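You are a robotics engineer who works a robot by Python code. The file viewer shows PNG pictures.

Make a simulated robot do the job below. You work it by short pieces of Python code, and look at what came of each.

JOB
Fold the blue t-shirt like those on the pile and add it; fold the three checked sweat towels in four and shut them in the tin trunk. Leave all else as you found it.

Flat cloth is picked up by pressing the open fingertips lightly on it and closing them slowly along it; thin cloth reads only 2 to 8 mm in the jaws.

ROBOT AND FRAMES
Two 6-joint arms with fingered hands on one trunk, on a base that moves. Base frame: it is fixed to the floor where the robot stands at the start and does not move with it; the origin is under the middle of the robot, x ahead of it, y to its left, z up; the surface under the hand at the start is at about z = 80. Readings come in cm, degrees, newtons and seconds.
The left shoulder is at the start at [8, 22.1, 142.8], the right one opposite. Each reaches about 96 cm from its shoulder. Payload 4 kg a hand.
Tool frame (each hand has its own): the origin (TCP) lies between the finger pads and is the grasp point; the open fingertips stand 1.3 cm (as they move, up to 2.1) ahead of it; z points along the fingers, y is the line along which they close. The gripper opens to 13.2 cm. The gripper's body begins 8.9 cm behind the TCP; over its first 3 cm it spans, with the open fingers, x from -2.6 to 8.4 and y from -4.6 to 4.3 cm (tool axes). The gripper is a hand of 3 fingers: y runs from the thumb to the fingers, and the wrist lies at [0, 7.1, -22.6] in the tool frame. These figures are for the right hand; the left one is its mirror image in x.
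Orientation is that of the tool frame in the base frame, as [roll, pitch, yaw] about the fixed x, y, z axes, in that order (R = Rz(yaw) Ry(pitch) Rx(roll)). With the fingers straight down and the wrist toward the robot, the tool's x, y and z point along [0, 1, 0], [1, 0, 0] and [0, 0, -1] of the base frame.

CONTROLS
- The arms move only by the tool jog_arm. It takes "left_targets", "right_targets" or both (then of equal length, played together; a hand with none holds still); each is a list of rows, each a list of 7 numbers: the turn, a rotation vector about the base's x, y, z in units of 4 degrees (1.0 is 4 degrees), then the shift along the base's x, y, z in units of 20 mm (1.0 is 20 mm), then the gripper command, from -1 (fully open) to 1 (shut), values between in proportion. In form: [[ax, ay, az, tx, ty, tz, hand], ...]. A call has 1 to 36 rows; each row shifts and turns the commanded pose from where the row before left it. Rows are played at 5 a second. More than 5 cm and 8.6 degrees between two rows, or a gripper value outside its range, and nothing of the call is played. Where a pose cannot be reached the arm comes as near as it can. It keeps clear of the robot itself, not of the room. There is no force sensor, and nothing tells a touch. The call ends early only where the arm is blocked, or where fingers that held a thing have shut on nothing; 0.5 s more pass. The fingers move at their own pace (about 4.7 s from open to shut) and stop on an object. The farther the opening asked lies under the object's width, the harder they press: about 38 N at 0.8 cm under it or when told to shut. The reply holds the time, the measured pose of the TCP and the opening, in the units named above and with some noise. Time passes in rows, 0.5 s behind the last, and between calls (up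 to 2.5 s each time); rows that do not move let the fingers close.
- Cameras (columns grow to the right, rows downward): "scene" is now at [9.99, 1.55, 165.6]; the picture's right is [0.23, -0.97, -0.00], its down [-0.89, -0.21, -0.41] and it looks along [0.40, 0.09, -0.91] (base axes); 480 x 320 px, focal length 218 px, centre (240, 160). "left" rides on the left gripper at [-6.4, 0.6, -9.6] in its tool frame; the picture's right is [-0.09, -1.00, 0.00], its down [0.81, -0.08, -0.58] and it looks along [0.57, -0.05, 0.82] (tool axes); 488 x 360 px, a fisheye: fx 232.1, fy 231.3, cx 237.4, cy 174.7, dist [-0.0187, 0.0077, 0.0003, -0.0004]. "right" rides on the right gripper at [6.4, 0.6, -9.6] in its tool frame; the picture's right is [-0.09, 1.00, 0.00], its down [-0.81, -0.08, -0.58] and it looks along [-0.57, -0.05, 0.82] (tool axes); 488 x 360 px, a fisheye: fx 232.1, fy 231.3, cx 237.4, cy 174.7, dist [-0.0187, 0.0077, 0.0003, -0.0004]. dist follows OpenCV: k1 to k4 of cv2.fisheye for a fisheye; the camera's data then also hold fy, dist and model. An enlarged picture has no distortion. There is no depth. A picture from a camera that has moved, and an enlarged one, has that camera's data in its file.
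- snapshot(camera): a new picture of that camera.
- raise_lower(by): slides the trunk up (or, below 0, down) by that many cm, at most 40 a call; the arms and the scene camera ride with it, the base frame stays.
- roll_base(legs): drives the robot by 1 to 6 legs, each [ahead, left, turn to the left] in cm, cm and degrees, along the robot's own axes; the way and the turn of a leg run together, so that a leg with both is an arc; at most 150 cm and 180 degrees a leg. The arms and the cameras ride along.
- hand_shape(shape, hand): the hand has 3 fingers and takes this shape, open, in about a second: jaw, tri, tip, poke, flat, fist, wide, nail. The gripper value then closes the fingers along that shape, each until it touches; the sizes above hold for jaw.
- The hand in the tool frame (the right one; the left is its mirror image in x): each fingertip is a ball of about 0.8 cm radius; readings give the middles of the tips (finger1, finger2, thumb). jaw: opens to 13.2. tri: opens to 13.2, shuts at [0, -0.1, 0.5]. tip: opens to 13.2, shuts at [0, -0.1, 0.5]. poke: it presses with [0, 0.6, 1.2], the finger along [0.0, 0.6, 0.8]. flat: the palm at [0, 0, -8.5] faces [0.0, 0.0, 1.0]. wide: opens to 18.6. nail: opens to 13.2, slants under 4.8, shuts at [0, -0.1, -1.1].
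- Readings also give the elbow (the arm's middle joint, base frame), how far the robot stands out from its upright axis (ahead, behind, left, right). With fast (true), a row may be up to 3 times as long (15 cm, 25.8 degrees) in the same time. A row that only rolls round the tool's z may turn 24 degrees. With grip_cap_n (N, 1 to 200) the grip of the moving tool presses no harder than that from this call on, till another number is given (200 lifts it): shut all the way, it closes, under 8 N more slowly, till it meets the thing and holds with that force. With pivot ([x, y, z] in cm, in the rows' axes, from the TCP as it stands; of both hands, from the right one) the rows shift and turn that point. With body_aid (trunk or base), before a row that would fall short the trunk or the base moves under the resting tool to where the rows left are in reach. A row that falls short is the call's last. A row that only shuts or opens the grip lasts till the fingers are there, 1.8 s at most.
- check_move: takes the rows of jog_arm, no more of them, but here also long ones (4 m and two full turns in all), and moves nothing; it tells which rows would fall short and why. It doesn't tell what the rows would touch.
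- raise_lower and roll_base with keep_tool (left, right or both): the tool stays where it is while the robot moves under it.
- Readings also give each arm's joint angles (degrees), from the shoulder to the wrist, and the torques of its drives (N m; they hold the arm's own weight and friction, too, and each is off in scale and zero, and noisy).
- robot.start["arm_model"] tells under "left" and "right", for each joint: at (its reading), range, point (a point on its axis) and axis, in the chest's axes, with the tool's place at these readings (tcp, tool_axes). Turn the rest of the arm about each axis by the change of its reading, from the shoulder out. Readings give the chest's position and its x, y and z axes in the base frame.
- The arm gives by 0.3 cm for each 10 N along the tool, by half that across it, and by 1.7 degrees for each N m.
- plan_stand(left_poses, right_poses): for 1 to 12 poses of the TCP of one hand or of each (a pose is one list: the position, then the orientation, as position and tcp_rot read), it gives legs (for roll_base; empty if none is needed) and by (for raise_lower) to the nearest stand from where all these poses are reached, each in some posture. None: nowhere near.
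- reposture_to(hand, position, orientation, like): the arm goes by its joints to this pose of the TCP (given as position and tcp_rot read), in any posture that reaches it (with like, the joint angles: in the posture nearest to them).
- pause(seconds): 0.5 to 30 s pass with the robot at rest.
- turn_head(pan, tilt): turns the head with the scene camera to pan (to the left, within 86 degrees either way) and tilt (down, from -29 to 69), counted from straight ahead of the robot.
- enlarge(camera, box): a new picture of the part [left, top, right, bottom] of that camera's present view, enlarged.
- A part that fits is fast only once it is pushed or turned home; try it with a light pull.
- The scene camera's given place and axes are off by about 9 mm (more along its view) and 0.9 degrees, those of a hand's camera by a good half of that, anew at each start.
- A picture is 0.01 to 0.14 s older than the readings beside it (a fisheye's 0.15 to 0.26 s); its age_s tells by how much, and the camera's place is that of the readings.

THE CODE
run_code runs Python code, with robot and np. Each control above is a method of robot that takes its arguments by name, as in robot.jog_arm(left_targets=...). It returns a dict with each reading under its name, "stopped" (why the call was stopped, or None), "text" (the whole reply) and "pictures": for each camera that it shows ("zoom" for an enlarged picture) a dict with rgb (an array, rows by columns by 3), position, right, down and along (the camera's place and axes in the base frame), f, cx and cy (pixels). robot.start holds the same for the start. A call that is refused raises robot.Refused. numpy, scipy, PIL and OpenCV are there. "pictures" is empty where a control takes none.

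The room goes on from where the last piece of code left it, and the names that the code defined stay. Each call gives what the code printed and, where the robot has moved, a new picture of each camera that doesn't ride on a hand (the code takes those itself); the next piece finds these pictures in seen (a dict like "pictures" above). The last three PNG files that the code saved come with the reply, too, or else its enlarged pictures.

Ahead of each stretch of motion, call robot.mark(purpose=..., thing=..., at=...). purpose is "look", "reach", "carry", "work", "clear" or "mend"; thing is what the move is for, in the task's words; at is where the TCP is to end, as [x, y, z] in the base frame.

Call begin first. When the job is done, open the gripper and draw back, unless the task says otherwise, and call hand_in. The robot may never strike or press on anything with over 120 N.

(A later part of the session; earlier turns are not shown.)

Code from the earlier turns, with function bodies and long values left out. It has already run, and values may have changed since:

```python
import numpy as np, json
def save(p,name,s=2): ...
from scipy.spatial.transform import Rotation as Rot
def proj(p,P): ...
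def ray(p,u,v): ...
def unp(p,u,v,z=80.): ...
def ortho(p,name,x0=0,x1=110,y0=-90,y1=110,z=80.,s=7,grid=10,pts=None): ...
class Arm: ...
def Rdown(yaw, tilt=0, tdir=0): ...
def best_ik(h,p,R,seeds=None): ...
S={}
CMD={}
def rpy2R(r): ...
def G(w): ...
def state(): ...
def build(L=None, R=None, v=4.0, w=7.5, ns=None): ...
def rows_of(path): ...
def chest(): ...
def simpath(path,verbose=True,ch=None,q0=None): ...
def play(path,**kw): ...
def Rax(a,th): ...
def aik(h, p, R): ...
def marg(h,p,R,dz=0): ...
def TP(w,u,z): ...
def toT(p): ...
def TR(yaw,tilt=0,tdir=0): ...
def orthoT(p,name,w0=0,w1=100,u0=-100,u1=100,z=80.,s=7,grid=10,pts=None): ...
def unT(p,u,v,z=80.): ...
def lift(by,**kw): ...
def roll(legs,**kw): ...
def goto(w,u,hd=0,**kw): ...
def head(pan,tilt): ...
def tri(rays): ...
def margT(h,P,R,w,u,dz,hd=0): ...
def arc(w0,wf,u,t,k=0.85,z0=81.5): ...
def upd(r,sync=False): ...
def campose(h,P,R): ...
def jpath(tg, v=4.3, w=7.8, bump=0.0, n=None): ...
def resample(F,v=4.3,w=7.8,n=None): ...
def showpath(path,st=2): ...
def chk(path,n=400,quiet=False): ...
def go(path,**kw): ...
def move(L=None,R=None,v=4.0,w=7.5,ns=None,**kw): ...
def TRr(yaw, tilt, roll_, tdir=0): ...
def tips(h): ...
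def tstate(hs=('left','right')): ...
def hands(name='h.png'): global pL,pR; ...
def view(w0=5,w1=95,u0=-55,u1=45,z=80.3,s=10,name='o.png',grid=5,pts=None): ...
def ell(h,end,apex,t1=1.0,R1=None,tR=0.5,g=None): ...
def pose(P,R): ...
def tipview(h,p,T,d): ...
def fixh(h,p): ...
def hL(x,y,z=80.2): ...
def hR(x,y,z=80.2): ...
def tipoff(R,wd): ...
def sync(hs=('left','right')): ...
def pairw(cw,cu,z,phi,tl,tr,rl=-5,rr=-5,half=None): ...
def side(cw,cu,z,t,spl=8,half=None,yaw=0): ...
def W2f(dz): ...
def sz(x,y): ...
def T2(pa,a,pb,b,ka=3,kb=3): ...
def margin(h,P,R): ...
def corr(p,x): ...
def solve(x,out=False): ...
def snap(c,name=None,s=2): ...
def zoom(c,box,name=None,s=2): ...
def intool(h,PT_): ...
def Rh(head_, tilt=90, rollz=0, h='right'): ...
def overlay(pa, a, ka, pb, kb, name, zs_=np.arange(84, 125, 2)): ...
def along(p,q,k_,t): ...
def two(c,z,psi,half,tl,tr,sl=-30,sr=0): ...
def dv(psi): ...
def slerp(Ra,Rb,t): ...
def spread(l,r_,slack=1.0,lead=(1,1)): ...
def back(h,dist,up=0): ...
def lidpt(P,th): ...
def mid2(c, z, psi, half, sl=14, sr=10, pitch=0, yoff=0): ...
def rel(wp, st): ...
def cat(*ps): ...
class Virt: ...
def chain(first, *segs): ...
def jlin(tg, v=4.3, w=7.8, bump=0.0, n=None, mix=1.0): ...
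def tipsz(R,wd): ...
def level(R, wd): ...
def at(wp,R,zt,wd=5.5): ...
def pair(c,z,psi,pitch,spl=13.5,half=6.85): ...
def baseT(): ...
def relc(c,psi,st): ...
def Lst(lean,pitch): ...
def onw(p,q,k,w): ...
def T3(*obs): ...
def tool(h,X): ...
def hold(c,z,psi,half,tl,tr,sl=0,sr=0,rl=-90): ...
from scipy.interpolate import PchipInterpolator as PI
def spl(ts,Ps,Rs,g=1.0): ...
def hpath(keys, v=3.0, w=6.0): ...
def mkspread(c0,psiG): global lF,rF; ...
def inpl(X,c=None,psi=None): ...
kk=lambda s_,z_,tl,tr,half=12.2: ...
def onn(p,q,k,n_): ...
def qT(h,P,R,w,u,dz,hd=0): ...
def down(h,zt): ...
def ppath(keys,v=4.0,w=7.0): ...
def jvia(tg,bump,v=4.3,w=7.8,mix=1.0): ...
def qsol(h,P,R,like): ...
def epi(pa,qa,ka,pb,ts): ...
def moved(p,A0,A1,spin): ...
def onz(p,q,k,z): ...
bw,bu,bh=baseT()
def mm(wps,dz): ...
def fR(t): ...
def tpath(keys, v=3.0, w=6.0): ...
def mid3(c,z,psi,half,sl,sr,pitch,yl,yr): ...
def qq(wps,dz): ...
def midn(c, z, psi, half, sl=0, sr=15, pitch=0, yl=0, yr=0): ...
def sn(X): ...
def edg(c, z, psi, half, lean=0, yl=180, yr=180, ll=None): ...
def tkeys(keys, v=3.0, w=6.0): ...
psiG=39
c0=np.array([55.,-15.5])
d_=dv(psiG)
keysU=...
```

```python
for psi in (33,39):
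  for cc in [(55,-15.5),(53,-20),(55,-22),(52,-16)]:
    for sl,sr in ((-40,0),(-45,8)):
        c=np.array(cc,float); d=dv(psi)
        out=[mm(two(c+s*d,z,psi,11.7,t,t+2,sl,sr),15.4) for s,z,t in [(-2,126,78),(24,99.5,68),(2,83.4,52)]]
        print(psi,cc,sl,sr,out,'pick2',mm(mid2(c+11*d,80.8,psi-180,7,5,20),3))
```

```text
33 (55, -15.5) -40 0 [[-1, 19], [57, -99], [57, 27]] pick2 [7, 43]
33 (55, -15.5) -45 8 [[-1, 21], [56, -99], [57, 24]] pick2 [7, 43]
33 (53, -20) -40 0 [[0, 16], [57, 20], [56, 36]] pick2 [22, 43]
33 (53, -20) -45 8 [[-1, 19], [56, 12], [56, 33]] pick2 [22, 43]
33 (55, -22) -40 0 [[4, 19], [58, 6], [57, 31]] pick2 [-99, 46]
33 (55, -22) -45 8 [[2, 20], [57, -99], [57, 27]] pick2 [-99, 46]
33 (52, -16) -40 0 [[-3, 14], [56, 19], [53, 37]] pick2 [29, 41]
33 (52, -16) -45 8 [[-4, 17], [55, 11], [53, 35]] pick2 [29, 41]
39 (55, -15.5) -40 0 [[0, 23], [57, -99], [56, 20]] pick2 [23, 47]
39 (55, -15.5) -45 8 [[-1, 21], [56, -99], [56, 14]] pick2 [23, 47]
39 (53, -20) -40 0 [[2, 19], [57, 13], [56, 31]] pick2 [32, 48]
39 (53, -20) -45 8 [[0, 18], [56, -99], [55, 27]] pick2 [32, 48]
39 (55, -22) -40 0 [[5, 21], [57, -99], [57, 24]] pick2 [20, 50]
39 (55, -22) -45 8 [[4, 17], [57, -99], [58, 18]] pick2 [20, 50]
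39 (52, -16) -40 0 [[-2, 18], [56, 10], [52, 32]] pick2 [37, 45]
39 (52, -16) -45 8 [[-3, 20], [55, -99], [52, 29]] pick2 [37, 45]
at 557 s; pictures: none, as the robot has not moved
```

```python
psiG=38; c0=np.array([54.,-21]); d_=dv(psiG)
print([mm(two(c0+s*d_,z,psiG,11.7,t,t+2,-38,-4),15.4) for s,z,t in [(-1.5,125,78),(24,99.5,68),(2,83.4,52)]])
robot.mark(purpose='work',thing='red checked towel: lift it by its hem corners',at=two(c0-1.5*d_,125,psiG,11.7,78,80,-38,-4)[1][0].round(1).tolist())
dzn=S['chest position'][2]-142.8; print(dzn,S['trunk travel left (down, up)'])
lift(15.4-8.8); tstate(); hands()
```

```text
[[5, 21], [57, 12], [58, 31]]
8.879999999999995 [-77.0, 7.0]
left T [50.57 14.07 90.28] cmd-meas [0. 0. 0.] w 0.34 tipz [89.51 89.33 89.78] tq [0.46, 13.16, -0.63, 7.53, -0.38, -0.05, -0.06]
right T [34.41 -2.87 90.41] cmd-meas [0. 0. 0.] w 0.0 tipz [89.08 88.94 89.22] tq [-1.61, 20.12, -0.16, 8.41, 0.52, -0.36, -0.18]
at 559 s; pictures: scene, h.png
```

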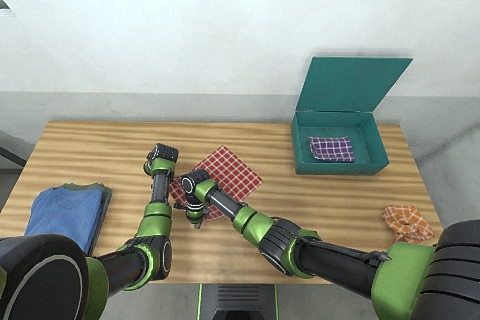

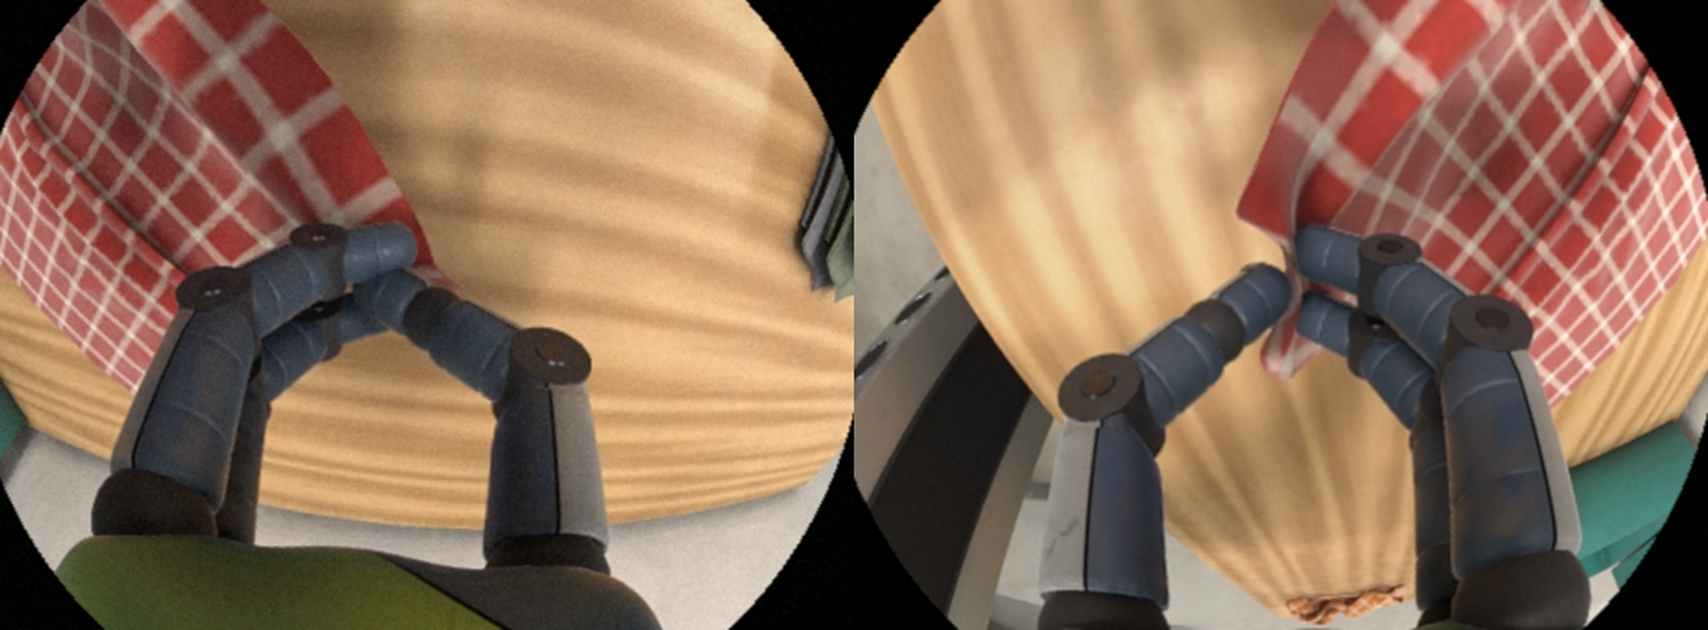

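```python
keysU=[(42.5,5.6,90.3,-43.6,11.7,0,0,-47,35),(47.5,0.5,100,-42,11.55,33,33,-42,30),(54,-7,113.5,-33,11.5,62,62,-35,22),(59,-14,124.5,-6,11.5,76,76,-32,12),(57.5,-19.5,126,25,11.5,78,80,-36,0),(*(c0-1.0*d_),125.3,psiG,11.5,78,80,-38,-4)]
p=tkeys(keysU,v=2.8,w=6); ok,res=simpath(p)
if ok: go(p)
robot.pause(seconds=0.8); tstate(); hands(); zs=zoom('scene',[170,90,320,230],'zs.png',2)
```

```text
left rows 26 maxerr 0.01 bad [] qmin [ -46.  -19.    0.   79.  -32. -106. -100.] qmax [ 18.  15.   0. 142.  30. -82.  37.] end [-46. -19.   0. 142. -26. -94.  37.] step 13
right rows 26 maxerr 0.00 bad [] qmin [ -56.   -6.    0.   69.  -22. -103.  -30.] qmax [  4.  15.   0. 130.  29. -86.  69.] end [  4.  -3.   0. 126.  23. -89. -30.] step 8
STOPPED stopped in row 19 (left hand): the held thing left the tool; the commanded pose is now the measured one ['left', 'right'] time_s: 562.7
left_position: [59.25, 14.19, 123.94]
left_tcp_rot: [104.9, -0.1, 63.2]
left_gripper_width: 0.0
left_shape: jaw
left_fingertips: [[-1.25, 0.3, 0.53], [1.19, 0.33, 0.47], [-0.01, 0.04, 0.05]]
left_joint angles: [12.3, 3.2, 0.0, 120.0, 28.5, -99.9, -44.2]
left_joint torques: [-0.15, 12.5, -0.9, 7.57, 0.82, 0.5, -0.01]
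left_elbow: [14.2, 8.6, 121.1]
right_position: [61.36, -8.77, 123.95]
right_tcp_rot: [105.1, -0.1, 109.0]
right_gripper_width: 0.0
right_shape: jaw
right_fingertips: [[1.15, 1.09, 0.55], [-1.21, 1.04, 0.64], [0.05, -0.58, 0.37]]
right_joint angles: [-29.2, -6.2, 0.0, 
left T [ 60.9   -1.84 123.94] cmd-meas [0. 0. 0.] w 0.0 tipz [123.29 123.34 123.17] tq [-0.15, 12.5, -0.9, 7.57, 0.82, 0.5, -0.01]
right T [ 56.91 -24.55 123.95] cmd-meas [0. 0. 0.] w 0.0 tipz [124.06 123.99 122.49] tq [-0.65, 9.84, -0.15, 9.44, -0.18, 0.31, -0.14]
at 565 s; pictures: scene, h.png, zs.png
```

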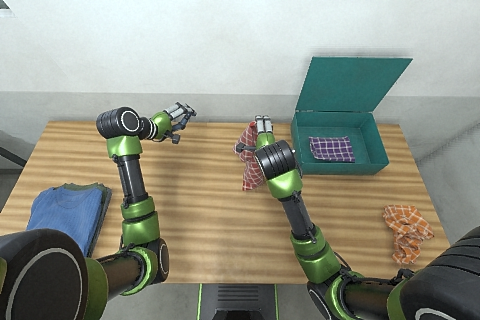

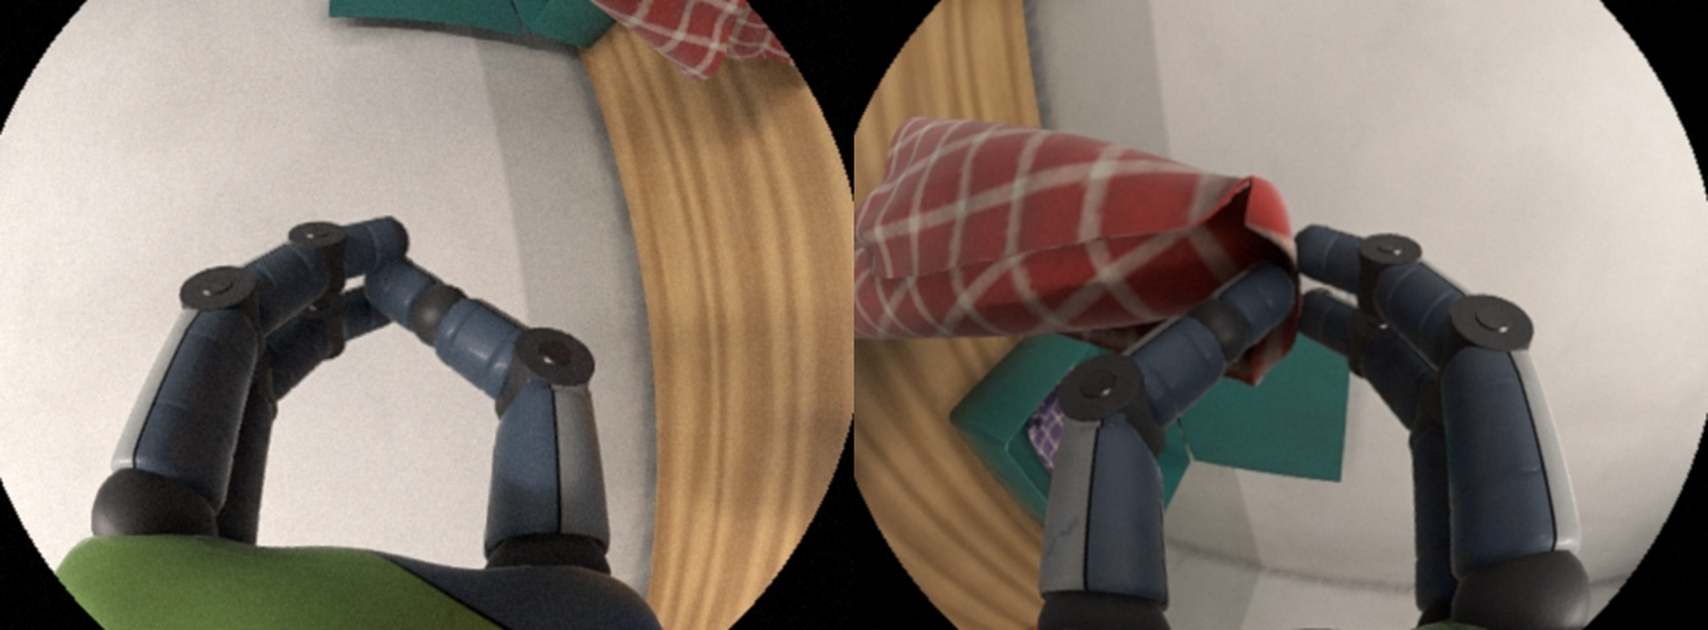

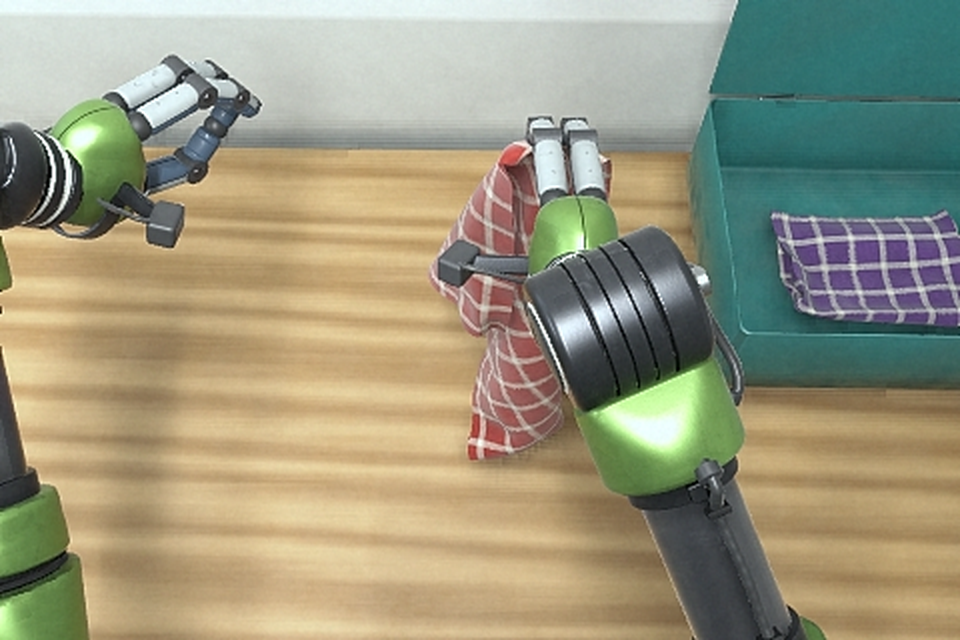

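```python
zs=zoom('scene',[222,135,282,195],'zs.png',2); zr=zoom('right',[0,50,150,210],'zr.png',2); zl=zoom('left',[320,0,470,90],'zl.png',2)
```

```text
at 569 s; pictures: zs.png, zr.png, zl.png
```

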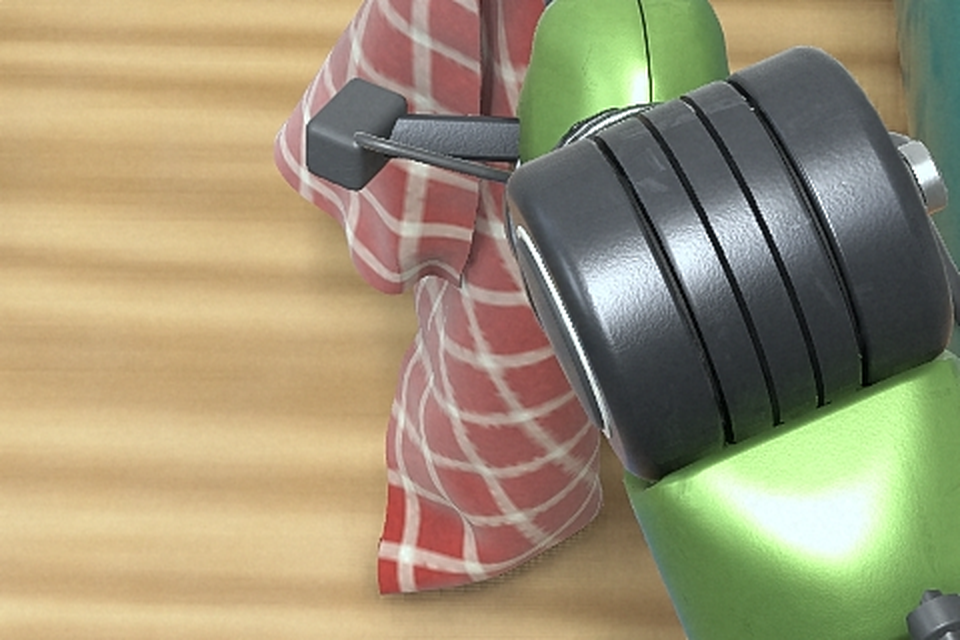

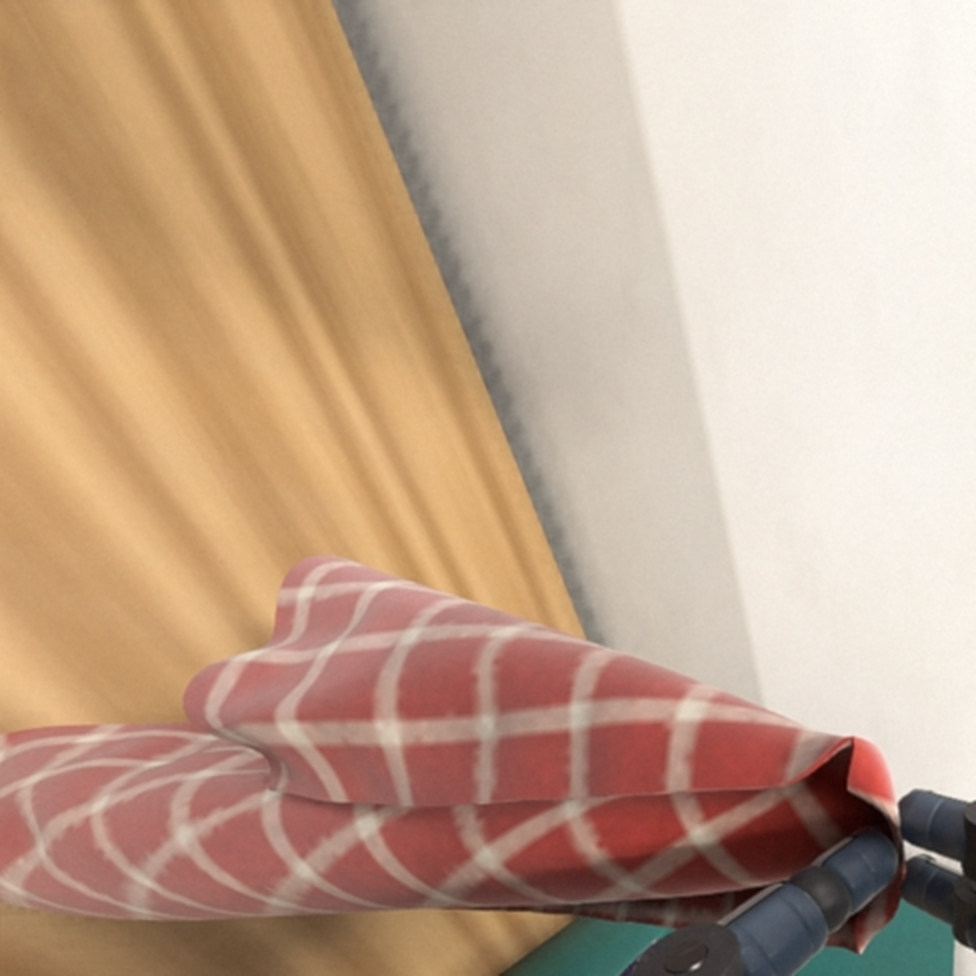

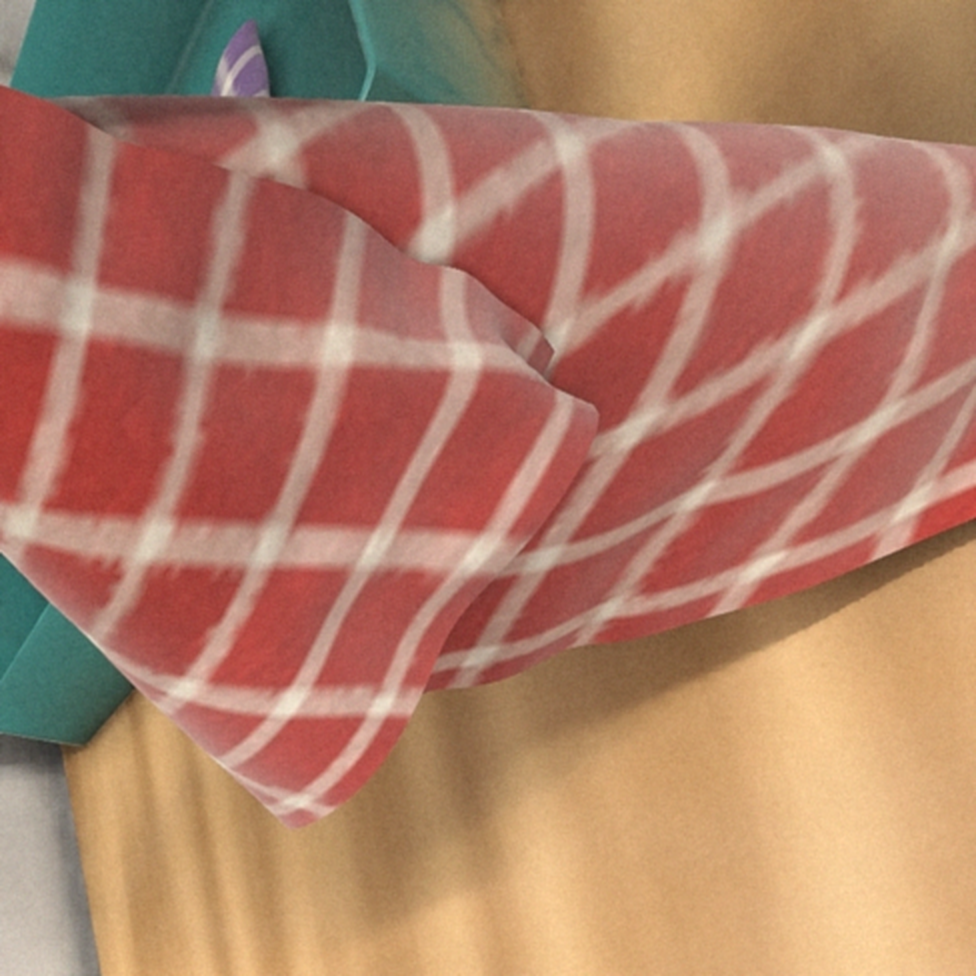

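```python
pts={'tip':((461,285),(272,790),(553,350)),
 'hem8':((470,238),(343,802),(455,268)),
 'hem7':((476,200),(405,806),(355,215)),
 'hem6':(None,(487,803),(240,172)),
 'c1_9':((413,268),(228,738),None),
 'c1_8':((410,232),(290,730),(465,352)),
 'c1_7':((412,195),(388,730),(338,345)),
 'c1_6':(None,(487,725),(203,335)),
 'c2_9':(None,(243,662),(480,560)),
 'c2_8':(None,(328,648),(375,547)),
 'c2_7':(None,(405,640),(272,545))}
for k,(a,b,c) in pts.items():
    obs=[(p_,q,2) for p_,q in ((zs,a),(zr,b),(zl,c)) if q]
    print(k,*T3(*obs))
print('foot',onz(zs,(380,594),2,80.5).round(1),onz(zs,(600,520),2,81.5).round(1))
```

```text
tip [ 55.3 -22.3  99.8] [0.19, 0.12, 0.14]
hem8 [ 55.  -22.5 104.5] [0.05, 0.11, 0.07]
hem7 [ 54.9 -22.6 108. ] [0.25, 0.16, 0.12]
hem6 [ 55.1 -22.3 111.7] [0.07, 0.07]
c1_9 [ 54.4 -20.3 103. ] [0.24, 0.24]
c1_8 [ 55.1 -20.2 104.6] [0.17, 0.18, 0.04]
c1_7 [ 55.5 -20.3 107.8] [0.59, 0.37, 0.25]
c1_6 [ 56.3 -20.2 111.7] [0.05, 0.05]
c2_9 [ 56.9 -17.9 100.4] [0.06, 0.06]
c2_8 [ 57.3 -17.8 104.5] [0.04, 0.04]
c2_7 [ 57.8 -17.8 107.7] [0.0, 0.0]
foot [ 49.7 -19.8  80.5] [ 53.1 -29.8  81.5]
at 569 s; pictures: none, as the robot has not moved
```

```python
for cw,cu in [(60,-25),(66,-25),(66,-32),(60,-18)]:
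    print((cw,cu),'R',[[margin('right',TP(cw,cu,z),Rh(hd,tl,-90)) for hd in (-40,-55,-70)] for z,tl in ((116,76),(116,88),(128,88))],
      'L',[[(margin('left',TP(cw-1,cu+3,z),Rh(hd,tl,0,'left'))) for hd in (0,15,30,45)] for z,tl in ((93,62),(104,62),(104,75))])
print([qT('left',TP(62,-22,93),Rh(hd,62,0,'left'),bw,bu,15.4,bh) for hd in (0,15,30,45)])
```

```text
(60, -25) R [[17, 11, 7], [24, 15, 9], [11, 3, -3]] L [[51, 34, 30, 16], [56, 29, -4, 3], [60, 7, 9, 15]]
(66, -25) R [[22, 17, 14], [29, 21, 18], [16, 9, 3]] L [[39, 23, 20, -99], [65, 42, -2, 5], [61, 15, 14, 21]]
(66, -32) R [[24, 18, 13], [33, 23, 17], [19, 11, 4]] L [[25, 15, -99, -99], [61, 18, -2, 17], [39, 19, 22, -99]]
(60, -18) R [[16, 11, 9], [22, 15, 12], [9, 2, -3]] L [[56, 15, 25, 29], [51, 53, 6, -4], [55, 9, 7, 10]]
[array([-30.,   5.,   0.,  60., 103., -14.,   0.]), array([ -38.,    9.,    0.,   55., -120.,   -9., -127.]), array([ -43.,   16.,    0.,   44., -100.,  -27., -138.]), None]
at 569 s; pictures: none, as the robot has not moved
```

```python
CMD['left'][2]=1.0; CMD['right'][2]=1.0
rq=(TP(68,-17,120),Rh(-12,52,0),1.0); lq=(TP(57,-1,99),Rh(-35,78,0,'left'),G(3.0))
print(margin('right',*rq[:2]),margin('left',*lq[:2]))
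p=build([lq],[rq],v=2.0,w=6); ok,res=simpath(p); print(res['right'][::3].round())
robot.mark(purpose='mend',thing='red checked towel: take its slipped hem corner again',at=TP(69,-14,97).round(1).tolist())
if ok and chk(p):
    play(p); robot.pause(seconds=0.8); tstate(); hands(); zs=zoom('scene',[190,100,290,200],'zs.png',2)
```

```text
43 21
left rows 17 maxerr 0.00 bad [] qmin [ 13.  -0.   0.  62.  31. -99. -42.] qmax [ 23.   4.   0. 117.  78. -94. -18.] end [ 23.   4.   0.  62.  78. -94. -18.] step 5
right rows 17 maxerr 0.00 bad [] qmin [-29.  -4.   0. 104. -12. -91.  27.] qmax [-27.  12.   0. 128.   7. -54. 109.] end [-27.  12.   0. 104.   7. -54. 109.] step 5
[[-29.  -4.   0. 128. -12. -91.  27.]
 [-29.  -1.   0. 124.  -6. -87.  43.]
 [-28.   2.   0. 120.  -0. -82.  58.]
 [-28.   5.   0. 115.   4. -75.  74.]
 [-28.   8.   0. 110.   7. -66.  88.]
 [-28.  11.   0. 105.   7. -57. 104.]]
every row is in reach
left T [57.03 -0.91 98.96] cmd-meas [-0.03 -0.09  0.04] w 2.93 tipz [99.25 96.93 98.11] tq [-0.05, 12.63, -0.9, 5.63, 1.09, -0.18, -0.31]
right T [ 67.91 -16.93 120.  ] cmd-meas [ 0.09 -0.07 -0.  ] w 0.0 tipz [119.77 117.86 119.01] tq [0.27, 21.22, -0.24, 10.13, 0.04, 0.44, -0.36]
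at 575 s; pictures: scene, h.png, zs.png
```

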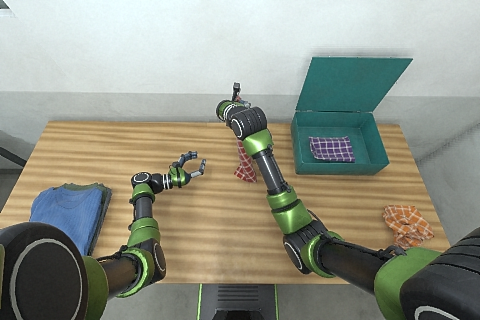

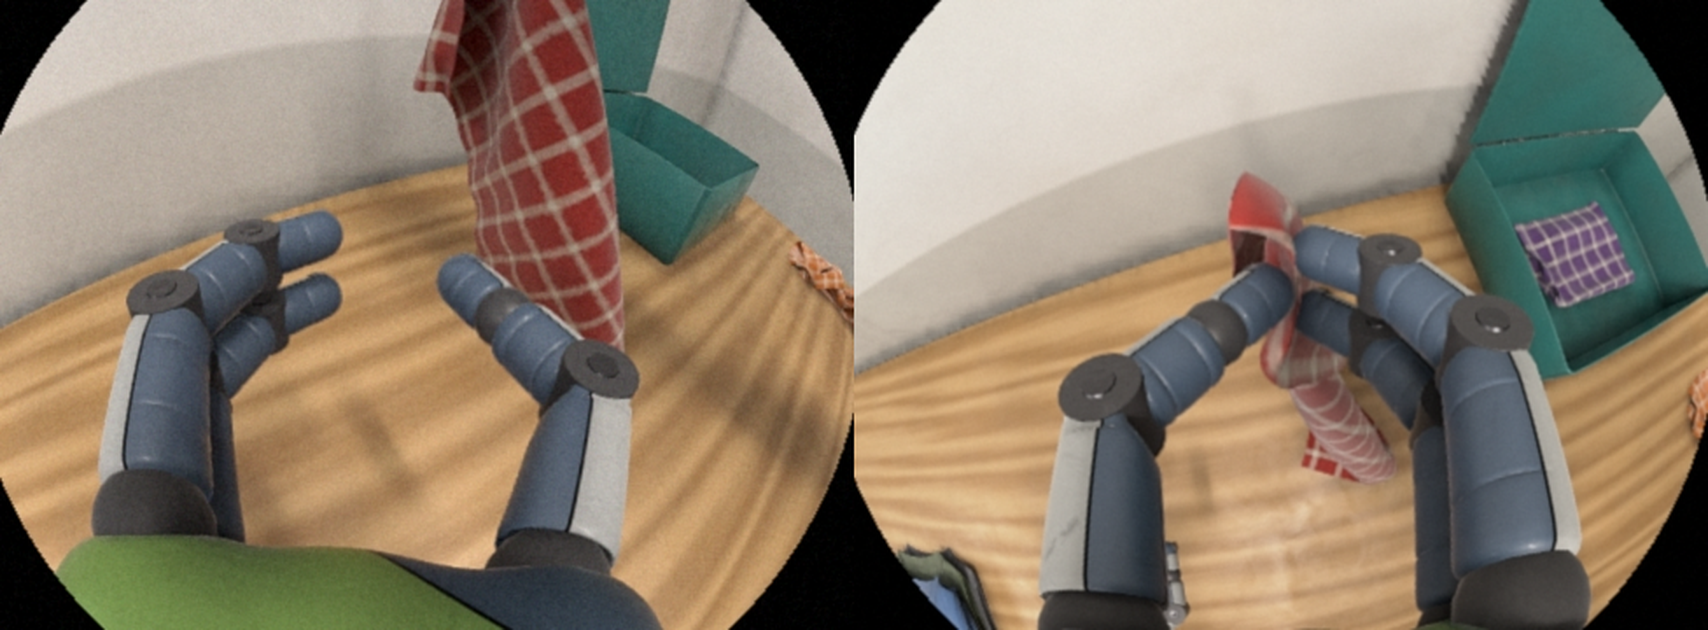

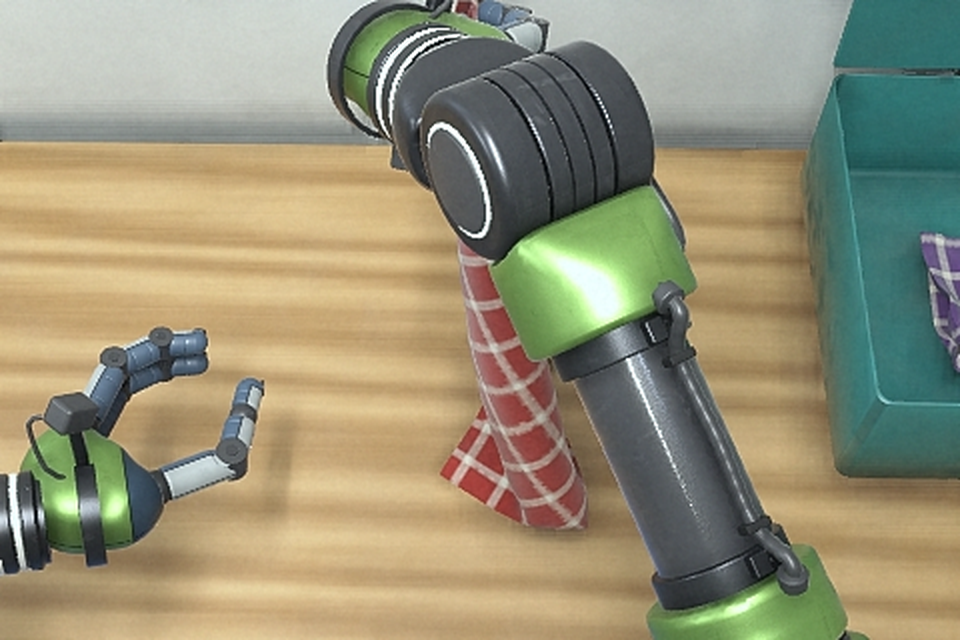

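```python
z1=zoom('left',[200,0,330,110],'z1.png',2)
A=toT(S['right_position'])
```

```text
at 577 s; pictures: z1.png
```

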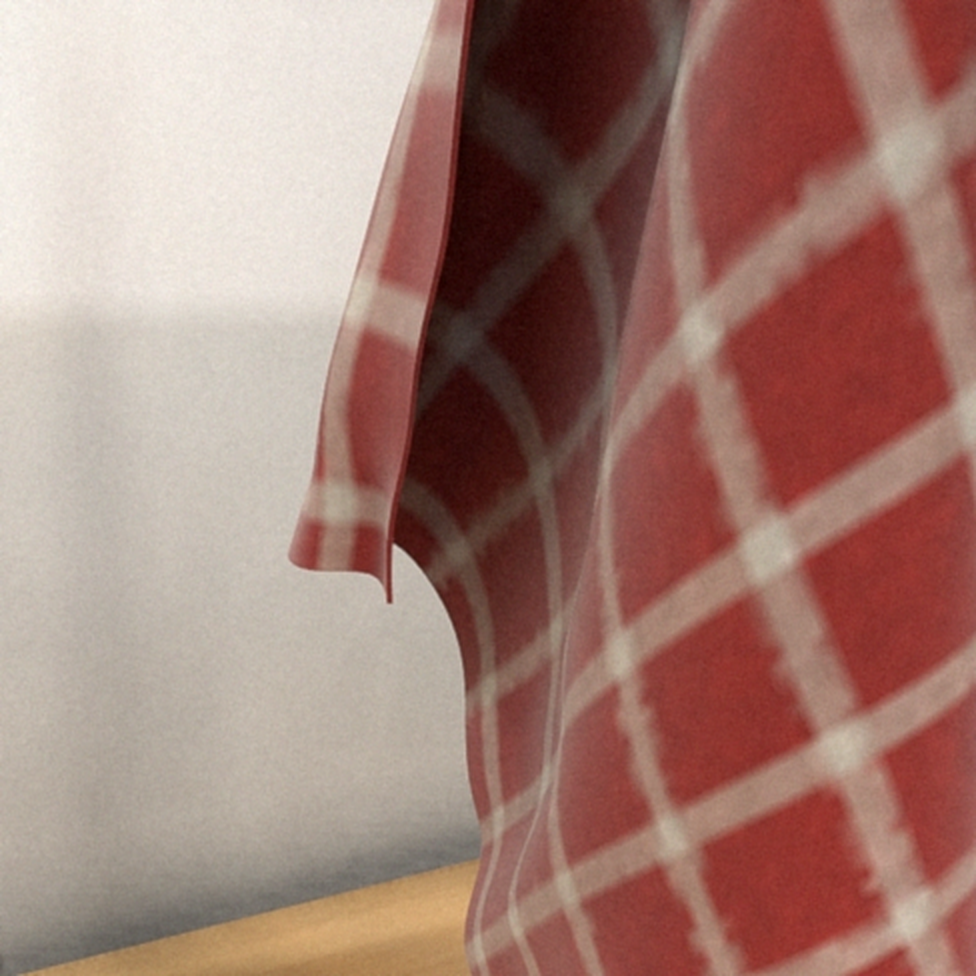

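```python
for t in (22,24,26,28,30,32): 
    a=along(z1,(330,503),2,t+1); b=along(z1,(358,298),2,t+0.5); B=along(z1,(390,603),2,t); print(t,np.linalg.norm(a-b).round(2),B,np.linalg.norm(B-A).round(1),tool('left',B))
print(toT(z1['position']).round(1))
```

```text
22 2.4 [ 65.2  -9.5 101.4] 20.2 [-4.8 -2.3 10.9]
24 2.6 [ 66.7 -10.7 100.9] 20.1 [-4.7 -2.5 12.8]
26 2.9 [ 68.2 -12.  100.3] 20.3 [-4.5 -2.7 14.9]
28 3.0 [ 69.6 -13.2  99.7] 20.7 [-4.3 -2.9 16.8]
30 3.2 [ 71.1 -14.5  99.1] 21.3 [-4.2 -3.1 18.9]
32 3.41 [ 72.6 -15.7  98.6] 21.9 [-4.1 -3.2 20.8]
[ 49.2   4.1 107.8]
at 577 s; pictures: none, as the robot has not moved
```

```python
B=np.array([71.8,-15.1,98.9]); hd=-45
P=np.r_[B[:2]-6*dv(hd)+0.4*dv(hd+90),B[2]+1.8]
print(margin('left',TP(*P),Rh(hd,86,0,'left')),margin('left',TP(72.8,-16,100.6),Rh(hd,86,0,'left')))
move(L=[(TP(*P),Rh(hd,86,0,'left'),G(2.4))],v=2.8); robot.pause(seconds=0.5); tstate(('left',)); hands(); z2=zoom('left',[150,40,340,230],'z2.png',2)
```

```text
-99 -99
left hand would fall short: row 6 (row 6: the arm is stretched; short by 1.7 cm and 1.0 degrees; the last pose is in reach with the trunk moved by -10.0 cm; with body_aid the robot looks for a place from which the rows are in reach)
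left rows 6 maxerr 1.40 bad [5] qmin [  8.   7.   0.  21.  79. -93. -37.] qmax [ 20.  30.   0.  58.  85. -90. -19.] end [  8.  30.   0.  21.  85. -90. -36.] step 16
Traceback (most recent call last):
  File "code260", line 4, in <module>
    move(L=[(TP(*P),Rh(hd,86,0,'left'),G(2.4))],v=2.8); robot.pause(seconds=0.5); tstate(('left',)); hands(); z2=zoom('left',[150,40,340,230],'z2.png',2)
    ~~~~^^^^^^^^^^^^^^^^^^^^^^^^^^^^^^^^^^^^^^^^^^^^^^
  File "code15", line 14, in move
    def move(L=None,R=None,v=4.0,w=7.5,ns=None,**kw): return go(build(L,R,v,w,ns),**kw)
                                                             ~~^^^^^^^^^^^^^^^^^^^^^^^^
  File "code15", line 12, in go
    simpath(path); raise RuntimeError('not in reach; nothing moved')
                   ^^^^^^^^^^^^^^^^^^^^^^^^^^^^^^^^^^^^^^^^^^^^^^^^^
RuntimeError: not in reach; nothing moved
at 577 s; pictures: scene
```

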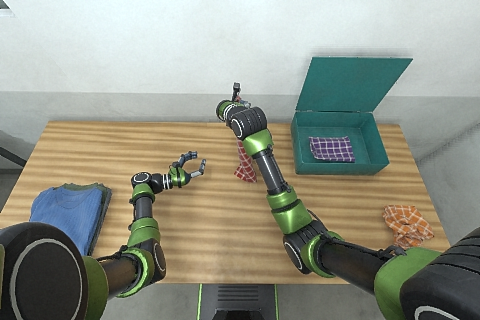

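```python
for dz in (15.4,9):
    print(dz,[(hd,tl,round(margT('left',TP(73,-16,100.6),Rh(hd,tl,0,'left'),bw,bu,dz,bh))) for hd in (-35,-45) for tl in (62,70,78,86)],round(margT('right',*CMD['right'][:2],bw,bu,dz,bh)))
```

```text
15.4 [(-35, 62, 31), (-35, 70, 23), (-35, 78, -99), (-35, 86, -99), (-45, 62, 12), (-45, 70, -99), (-45, 78, -99), (-45, 86, -99)] 43
9 [(-35, 62, 39), (-35, 70, 41), (-35, 78, 39), (-35, 86, 29), (-45, 62, 29), (-45, 70, 31), (-45, 78, 25), (-45, 86, 4)] 37
at 577 s; pictures: none, as the robot has not moved
```

```python
hd=-39; Rl=Rh(hd,65,0,'left')
Pg=TP(*np.r_[B[:2]+1.2*dv(hd)+0.3*dv(hd+90),B[2]+1.8]); P=Pg-6.5*TP(*dv(hd),0)+[0,0,1.2]
print(margin('left',Pg,Rl))
move(L=[(P,Rl,G(2.4))],v=2.8); robot.pause(seconds=0.5); tstate(('left',)); hands(); z2=zoom('left',[150,20,340,210],'z2.png',2)
```

```text
23
left T [ 67.91 -11.49 101.82] cmd-meas [-0.04 -0.04  0.08] w 2.39 tipz [101.99  99.75 100.78] tq [0.13, 19.67, -1.08, 6.96, 1.19, -0.11, -0.22]
at 580 s; pictures: scene, h.png, z2.png
```

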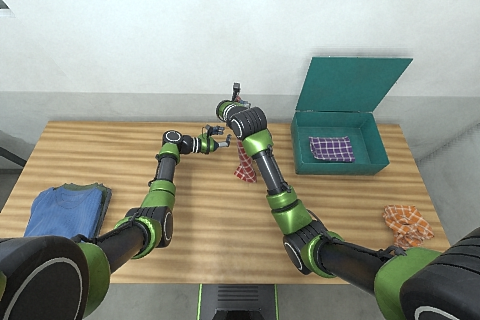

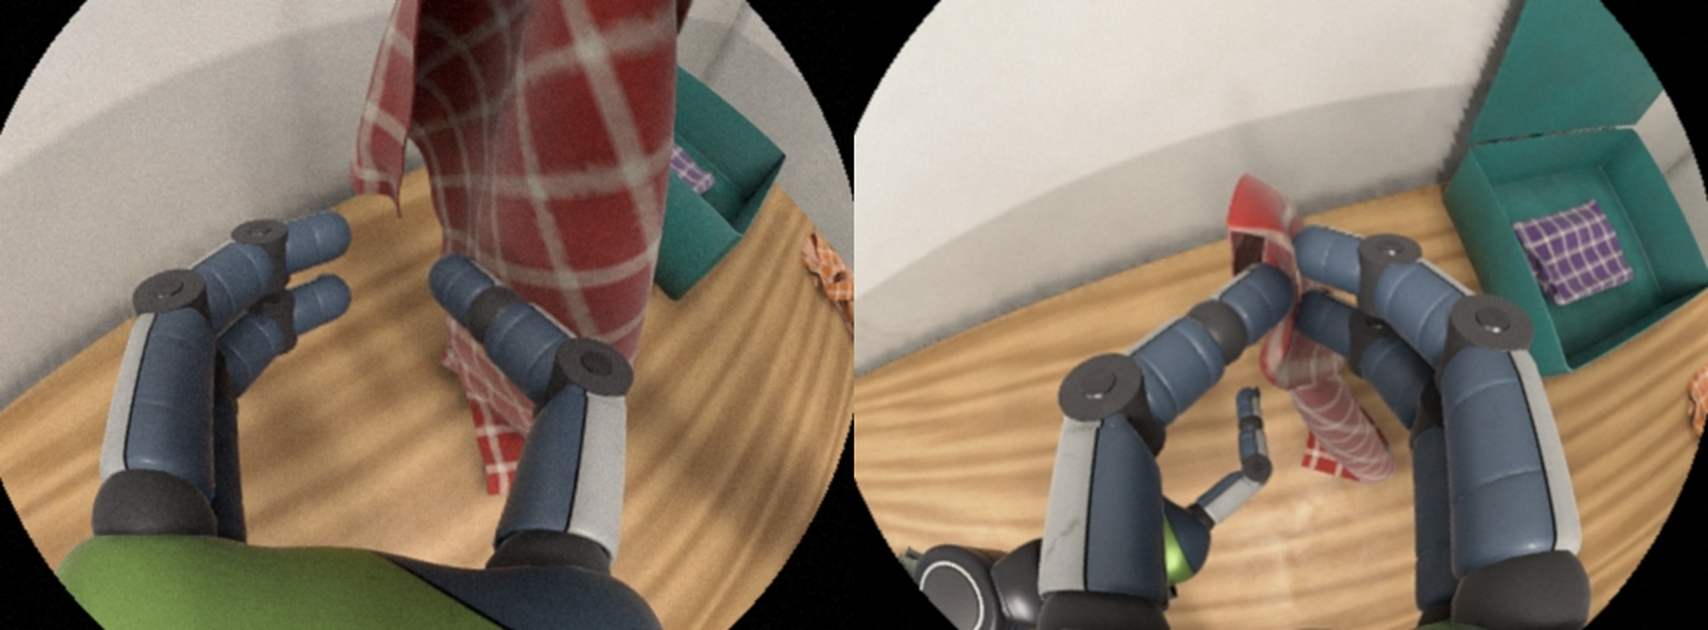

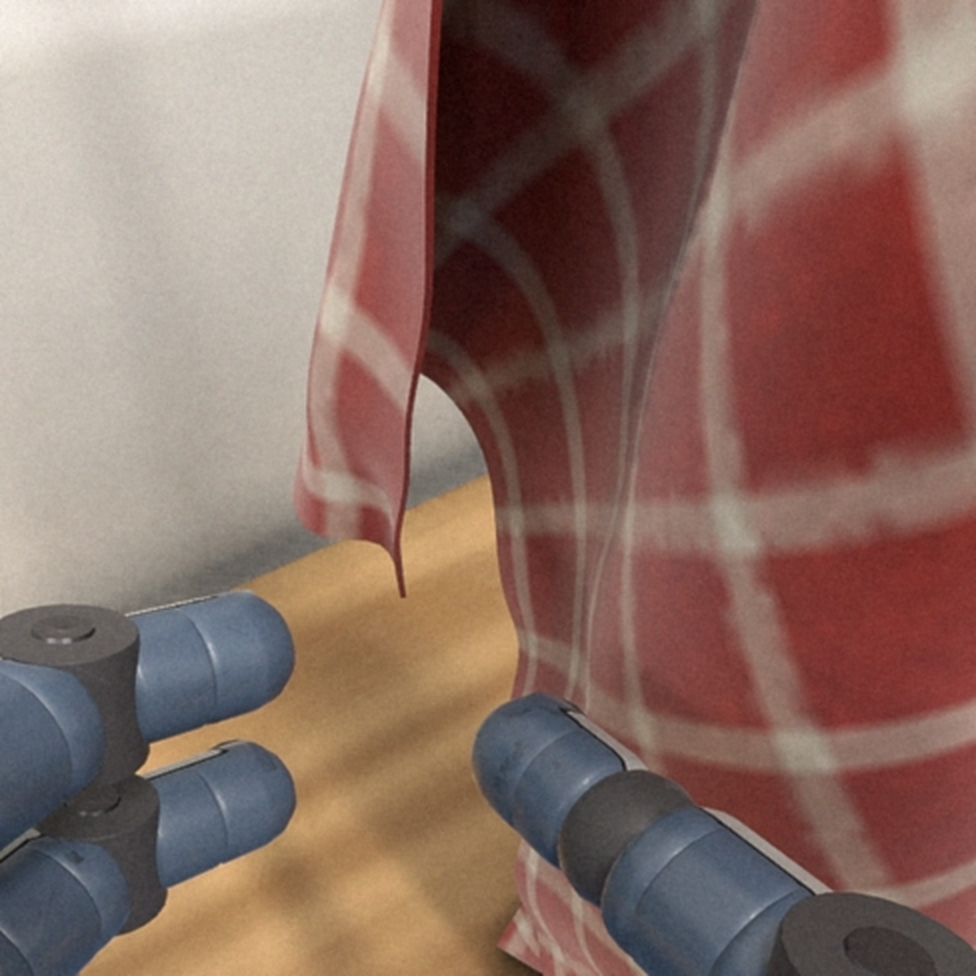

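```python
for a,b in [((390,603),(403,597)),((330,503),(337,490)),((358,298),(335,315)),((425,328),(414,392)),((395,515),(400,520)),((458,72),(430,150))]:
    X,e=T3((z1,a,2),(z2,b,2)); print(a,b,X,e,tool('left',X))
```

```text
(390, 603) (403, 597) [ 72.3 -15.4  98.7] [0.04, 0.04] [ 0.3 -0.3  6.6]
(330, 503) (337, 490) [ 74.3 -15.2 100. ] [0.0, 0.0] [-1.4  1.1  7.4]
(358, 298) (335, 315) [ 74.4 -15.3 103.4] [0.06, 0.06] [-4.6  1.1  6.1]
(425, 328) (414, 392) [ 72.3 -15.4 103.3] [0.03, 0.03] [-3.8 -0.3  4.7]
(395, 515) (400, 520) [ 72.9 -15.7 100.1] [0.05, 0.05] [-1.2 -0.1  6.6]
(458, 72) (430, 150) [ 72.4 -15.3 106.7] [0.0, 0.0] [-6.9 -0.1  3.3]
at 580 s; pictures: none, as the robot has not moved
```

```python
Rl=Rh(-31,66,0,'left'); Pg=TP(73.5,-15.15,100.8); Pm=TP(71.2,-14.1,101.1)
move(L=[(Pm,Rh(-35,65,0,'left'),G(2.9)),(Pg,Rl,G(2.9))],v=1.5); robot.pause(seconds=0.5); tstate(('left',)); hands(); z3=zoom('left',[150,60,320,230],'z3.png',2)
```

```text
left T [ 73.63 -15.13 100.68] cmd-meas [-0.13 -0.02  0.12] w 2.81 tipz [100.8   98.54  99.69] tq [-0.11, 21.52, -0.32, 7.38, 1.15, 0.0, -0.4]
at 582 s; pictures: scene, h.png, z3.png
```

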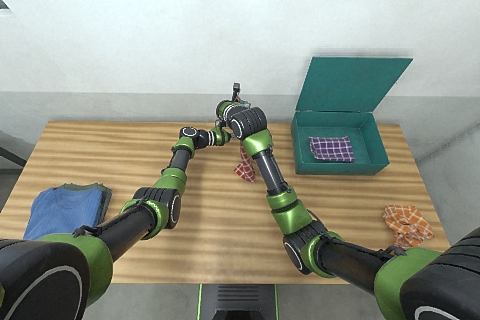

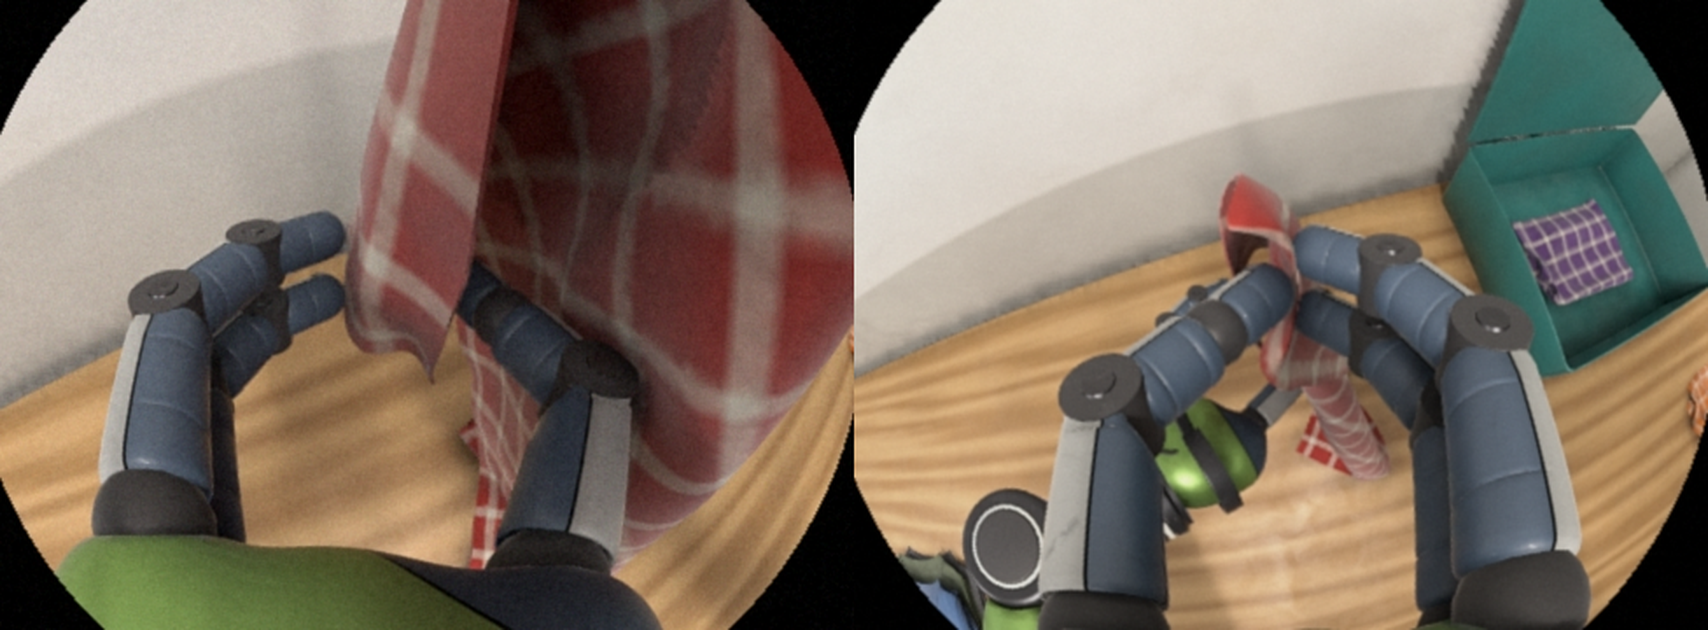

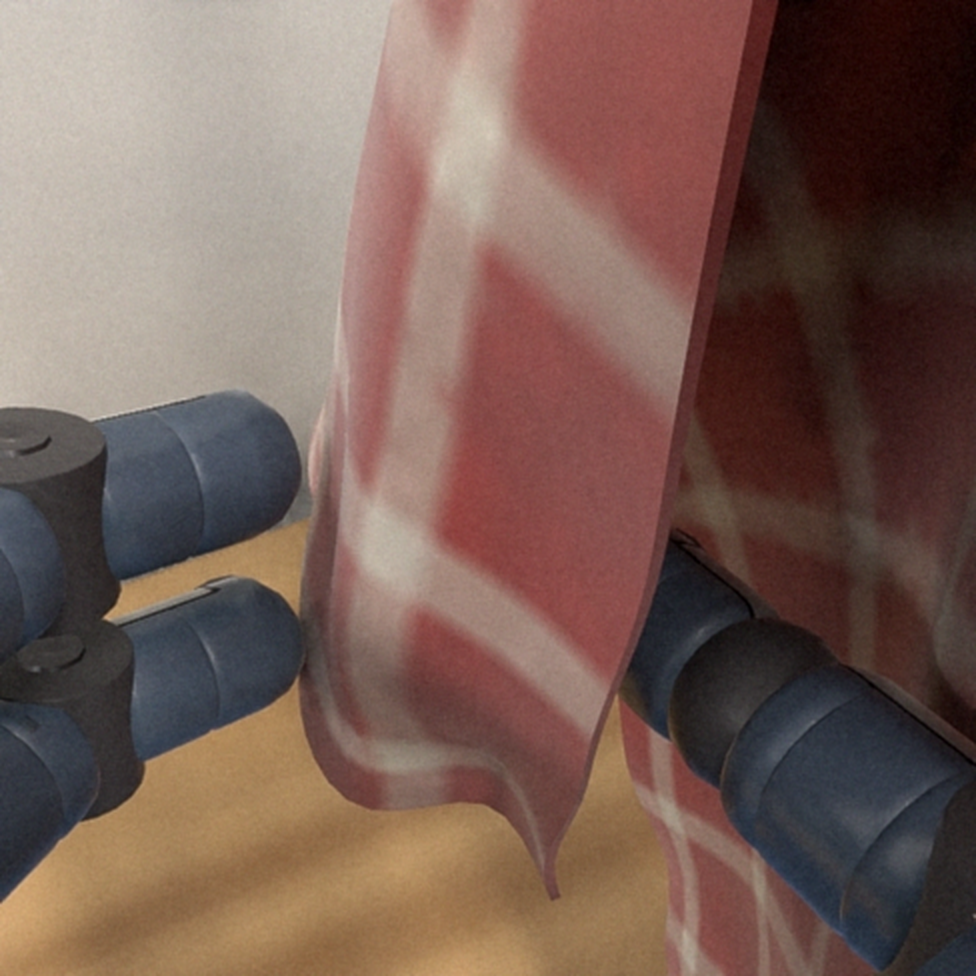

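```python
from scipy.optimize import least_squares
def fitline(p,qs,k,sp):
    o=toT(p['position']); D=[toT(ray(p,(q[0]+.5)/k-.5,(q[1]+.5)/k-.5)) for q in qs]
    def f(t):
        X=[o+d*ti for d,ti in zip(D,t)]
        r=[]
        for i in range(len(X)-1):
            v=X[i+1]-X[i]; r+= [np.linalg.norm(v)-sp[i], 0.3*v[0],0.3*v[1]]
        return r
    s=least_squares(f,[12]*len(qs)); return [(o+d*ti) for d,ti in zip(D,s.x)]
for X in fitline(z3,[(405,760),(390,548),(470,140)],2,[3.35,3.35]): print(X.round(1),tool('left',X))
for X in fitline(z3,[(555,897),(545,850),(600,712),(690,360)],2,[1.2,3.35,3.35]): print(X.round(1),tool('left',X))
```

```text
[ 71.6 -14.  101.2] [ 0.5 -0.1 -2.3]
[ 71.7 -13.9 104.5] [-2.6  0.1 -3.7]
[ 71.4 -14.2 107.9] [-5.6 -0.3 -5.1]
[ 69.6 -14.5 101.6] [ 0.7 -1.5 -3.8]
[ 70.3 -14.9 100.8] [ 1.1 -1.5 -2.8]
[ 70.  -14.8 104.1] [-1.8 -1.5 -4.4]
[ 70.1 -14.7 107.4] [-4.9 -1.5 -5.7]
at 582 s; pictures: none, as the robot has not moved
```

```python
move(L=[(CMD['left'][0]-TP(*(2.0*dv(-25)),-0.5),None,G(1.8))],v=0.7); robot.pause(seconds=0.5); tstate(('left',)); hands(); z3=zoom('left',[150,60,320,230],'z3.png',2)
```

```text
left T [ 71.77 -14.3  101.18] cmd-meas [-0.08 -0.01  0.12] w 1.06 tipz [101.33  99.23 100.35] tq [0.19, 19.4, -0.84, 7.16, 1.18, -0.16, -0.26]
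at 584 s; pictures: scene, h.png, z3.png
```

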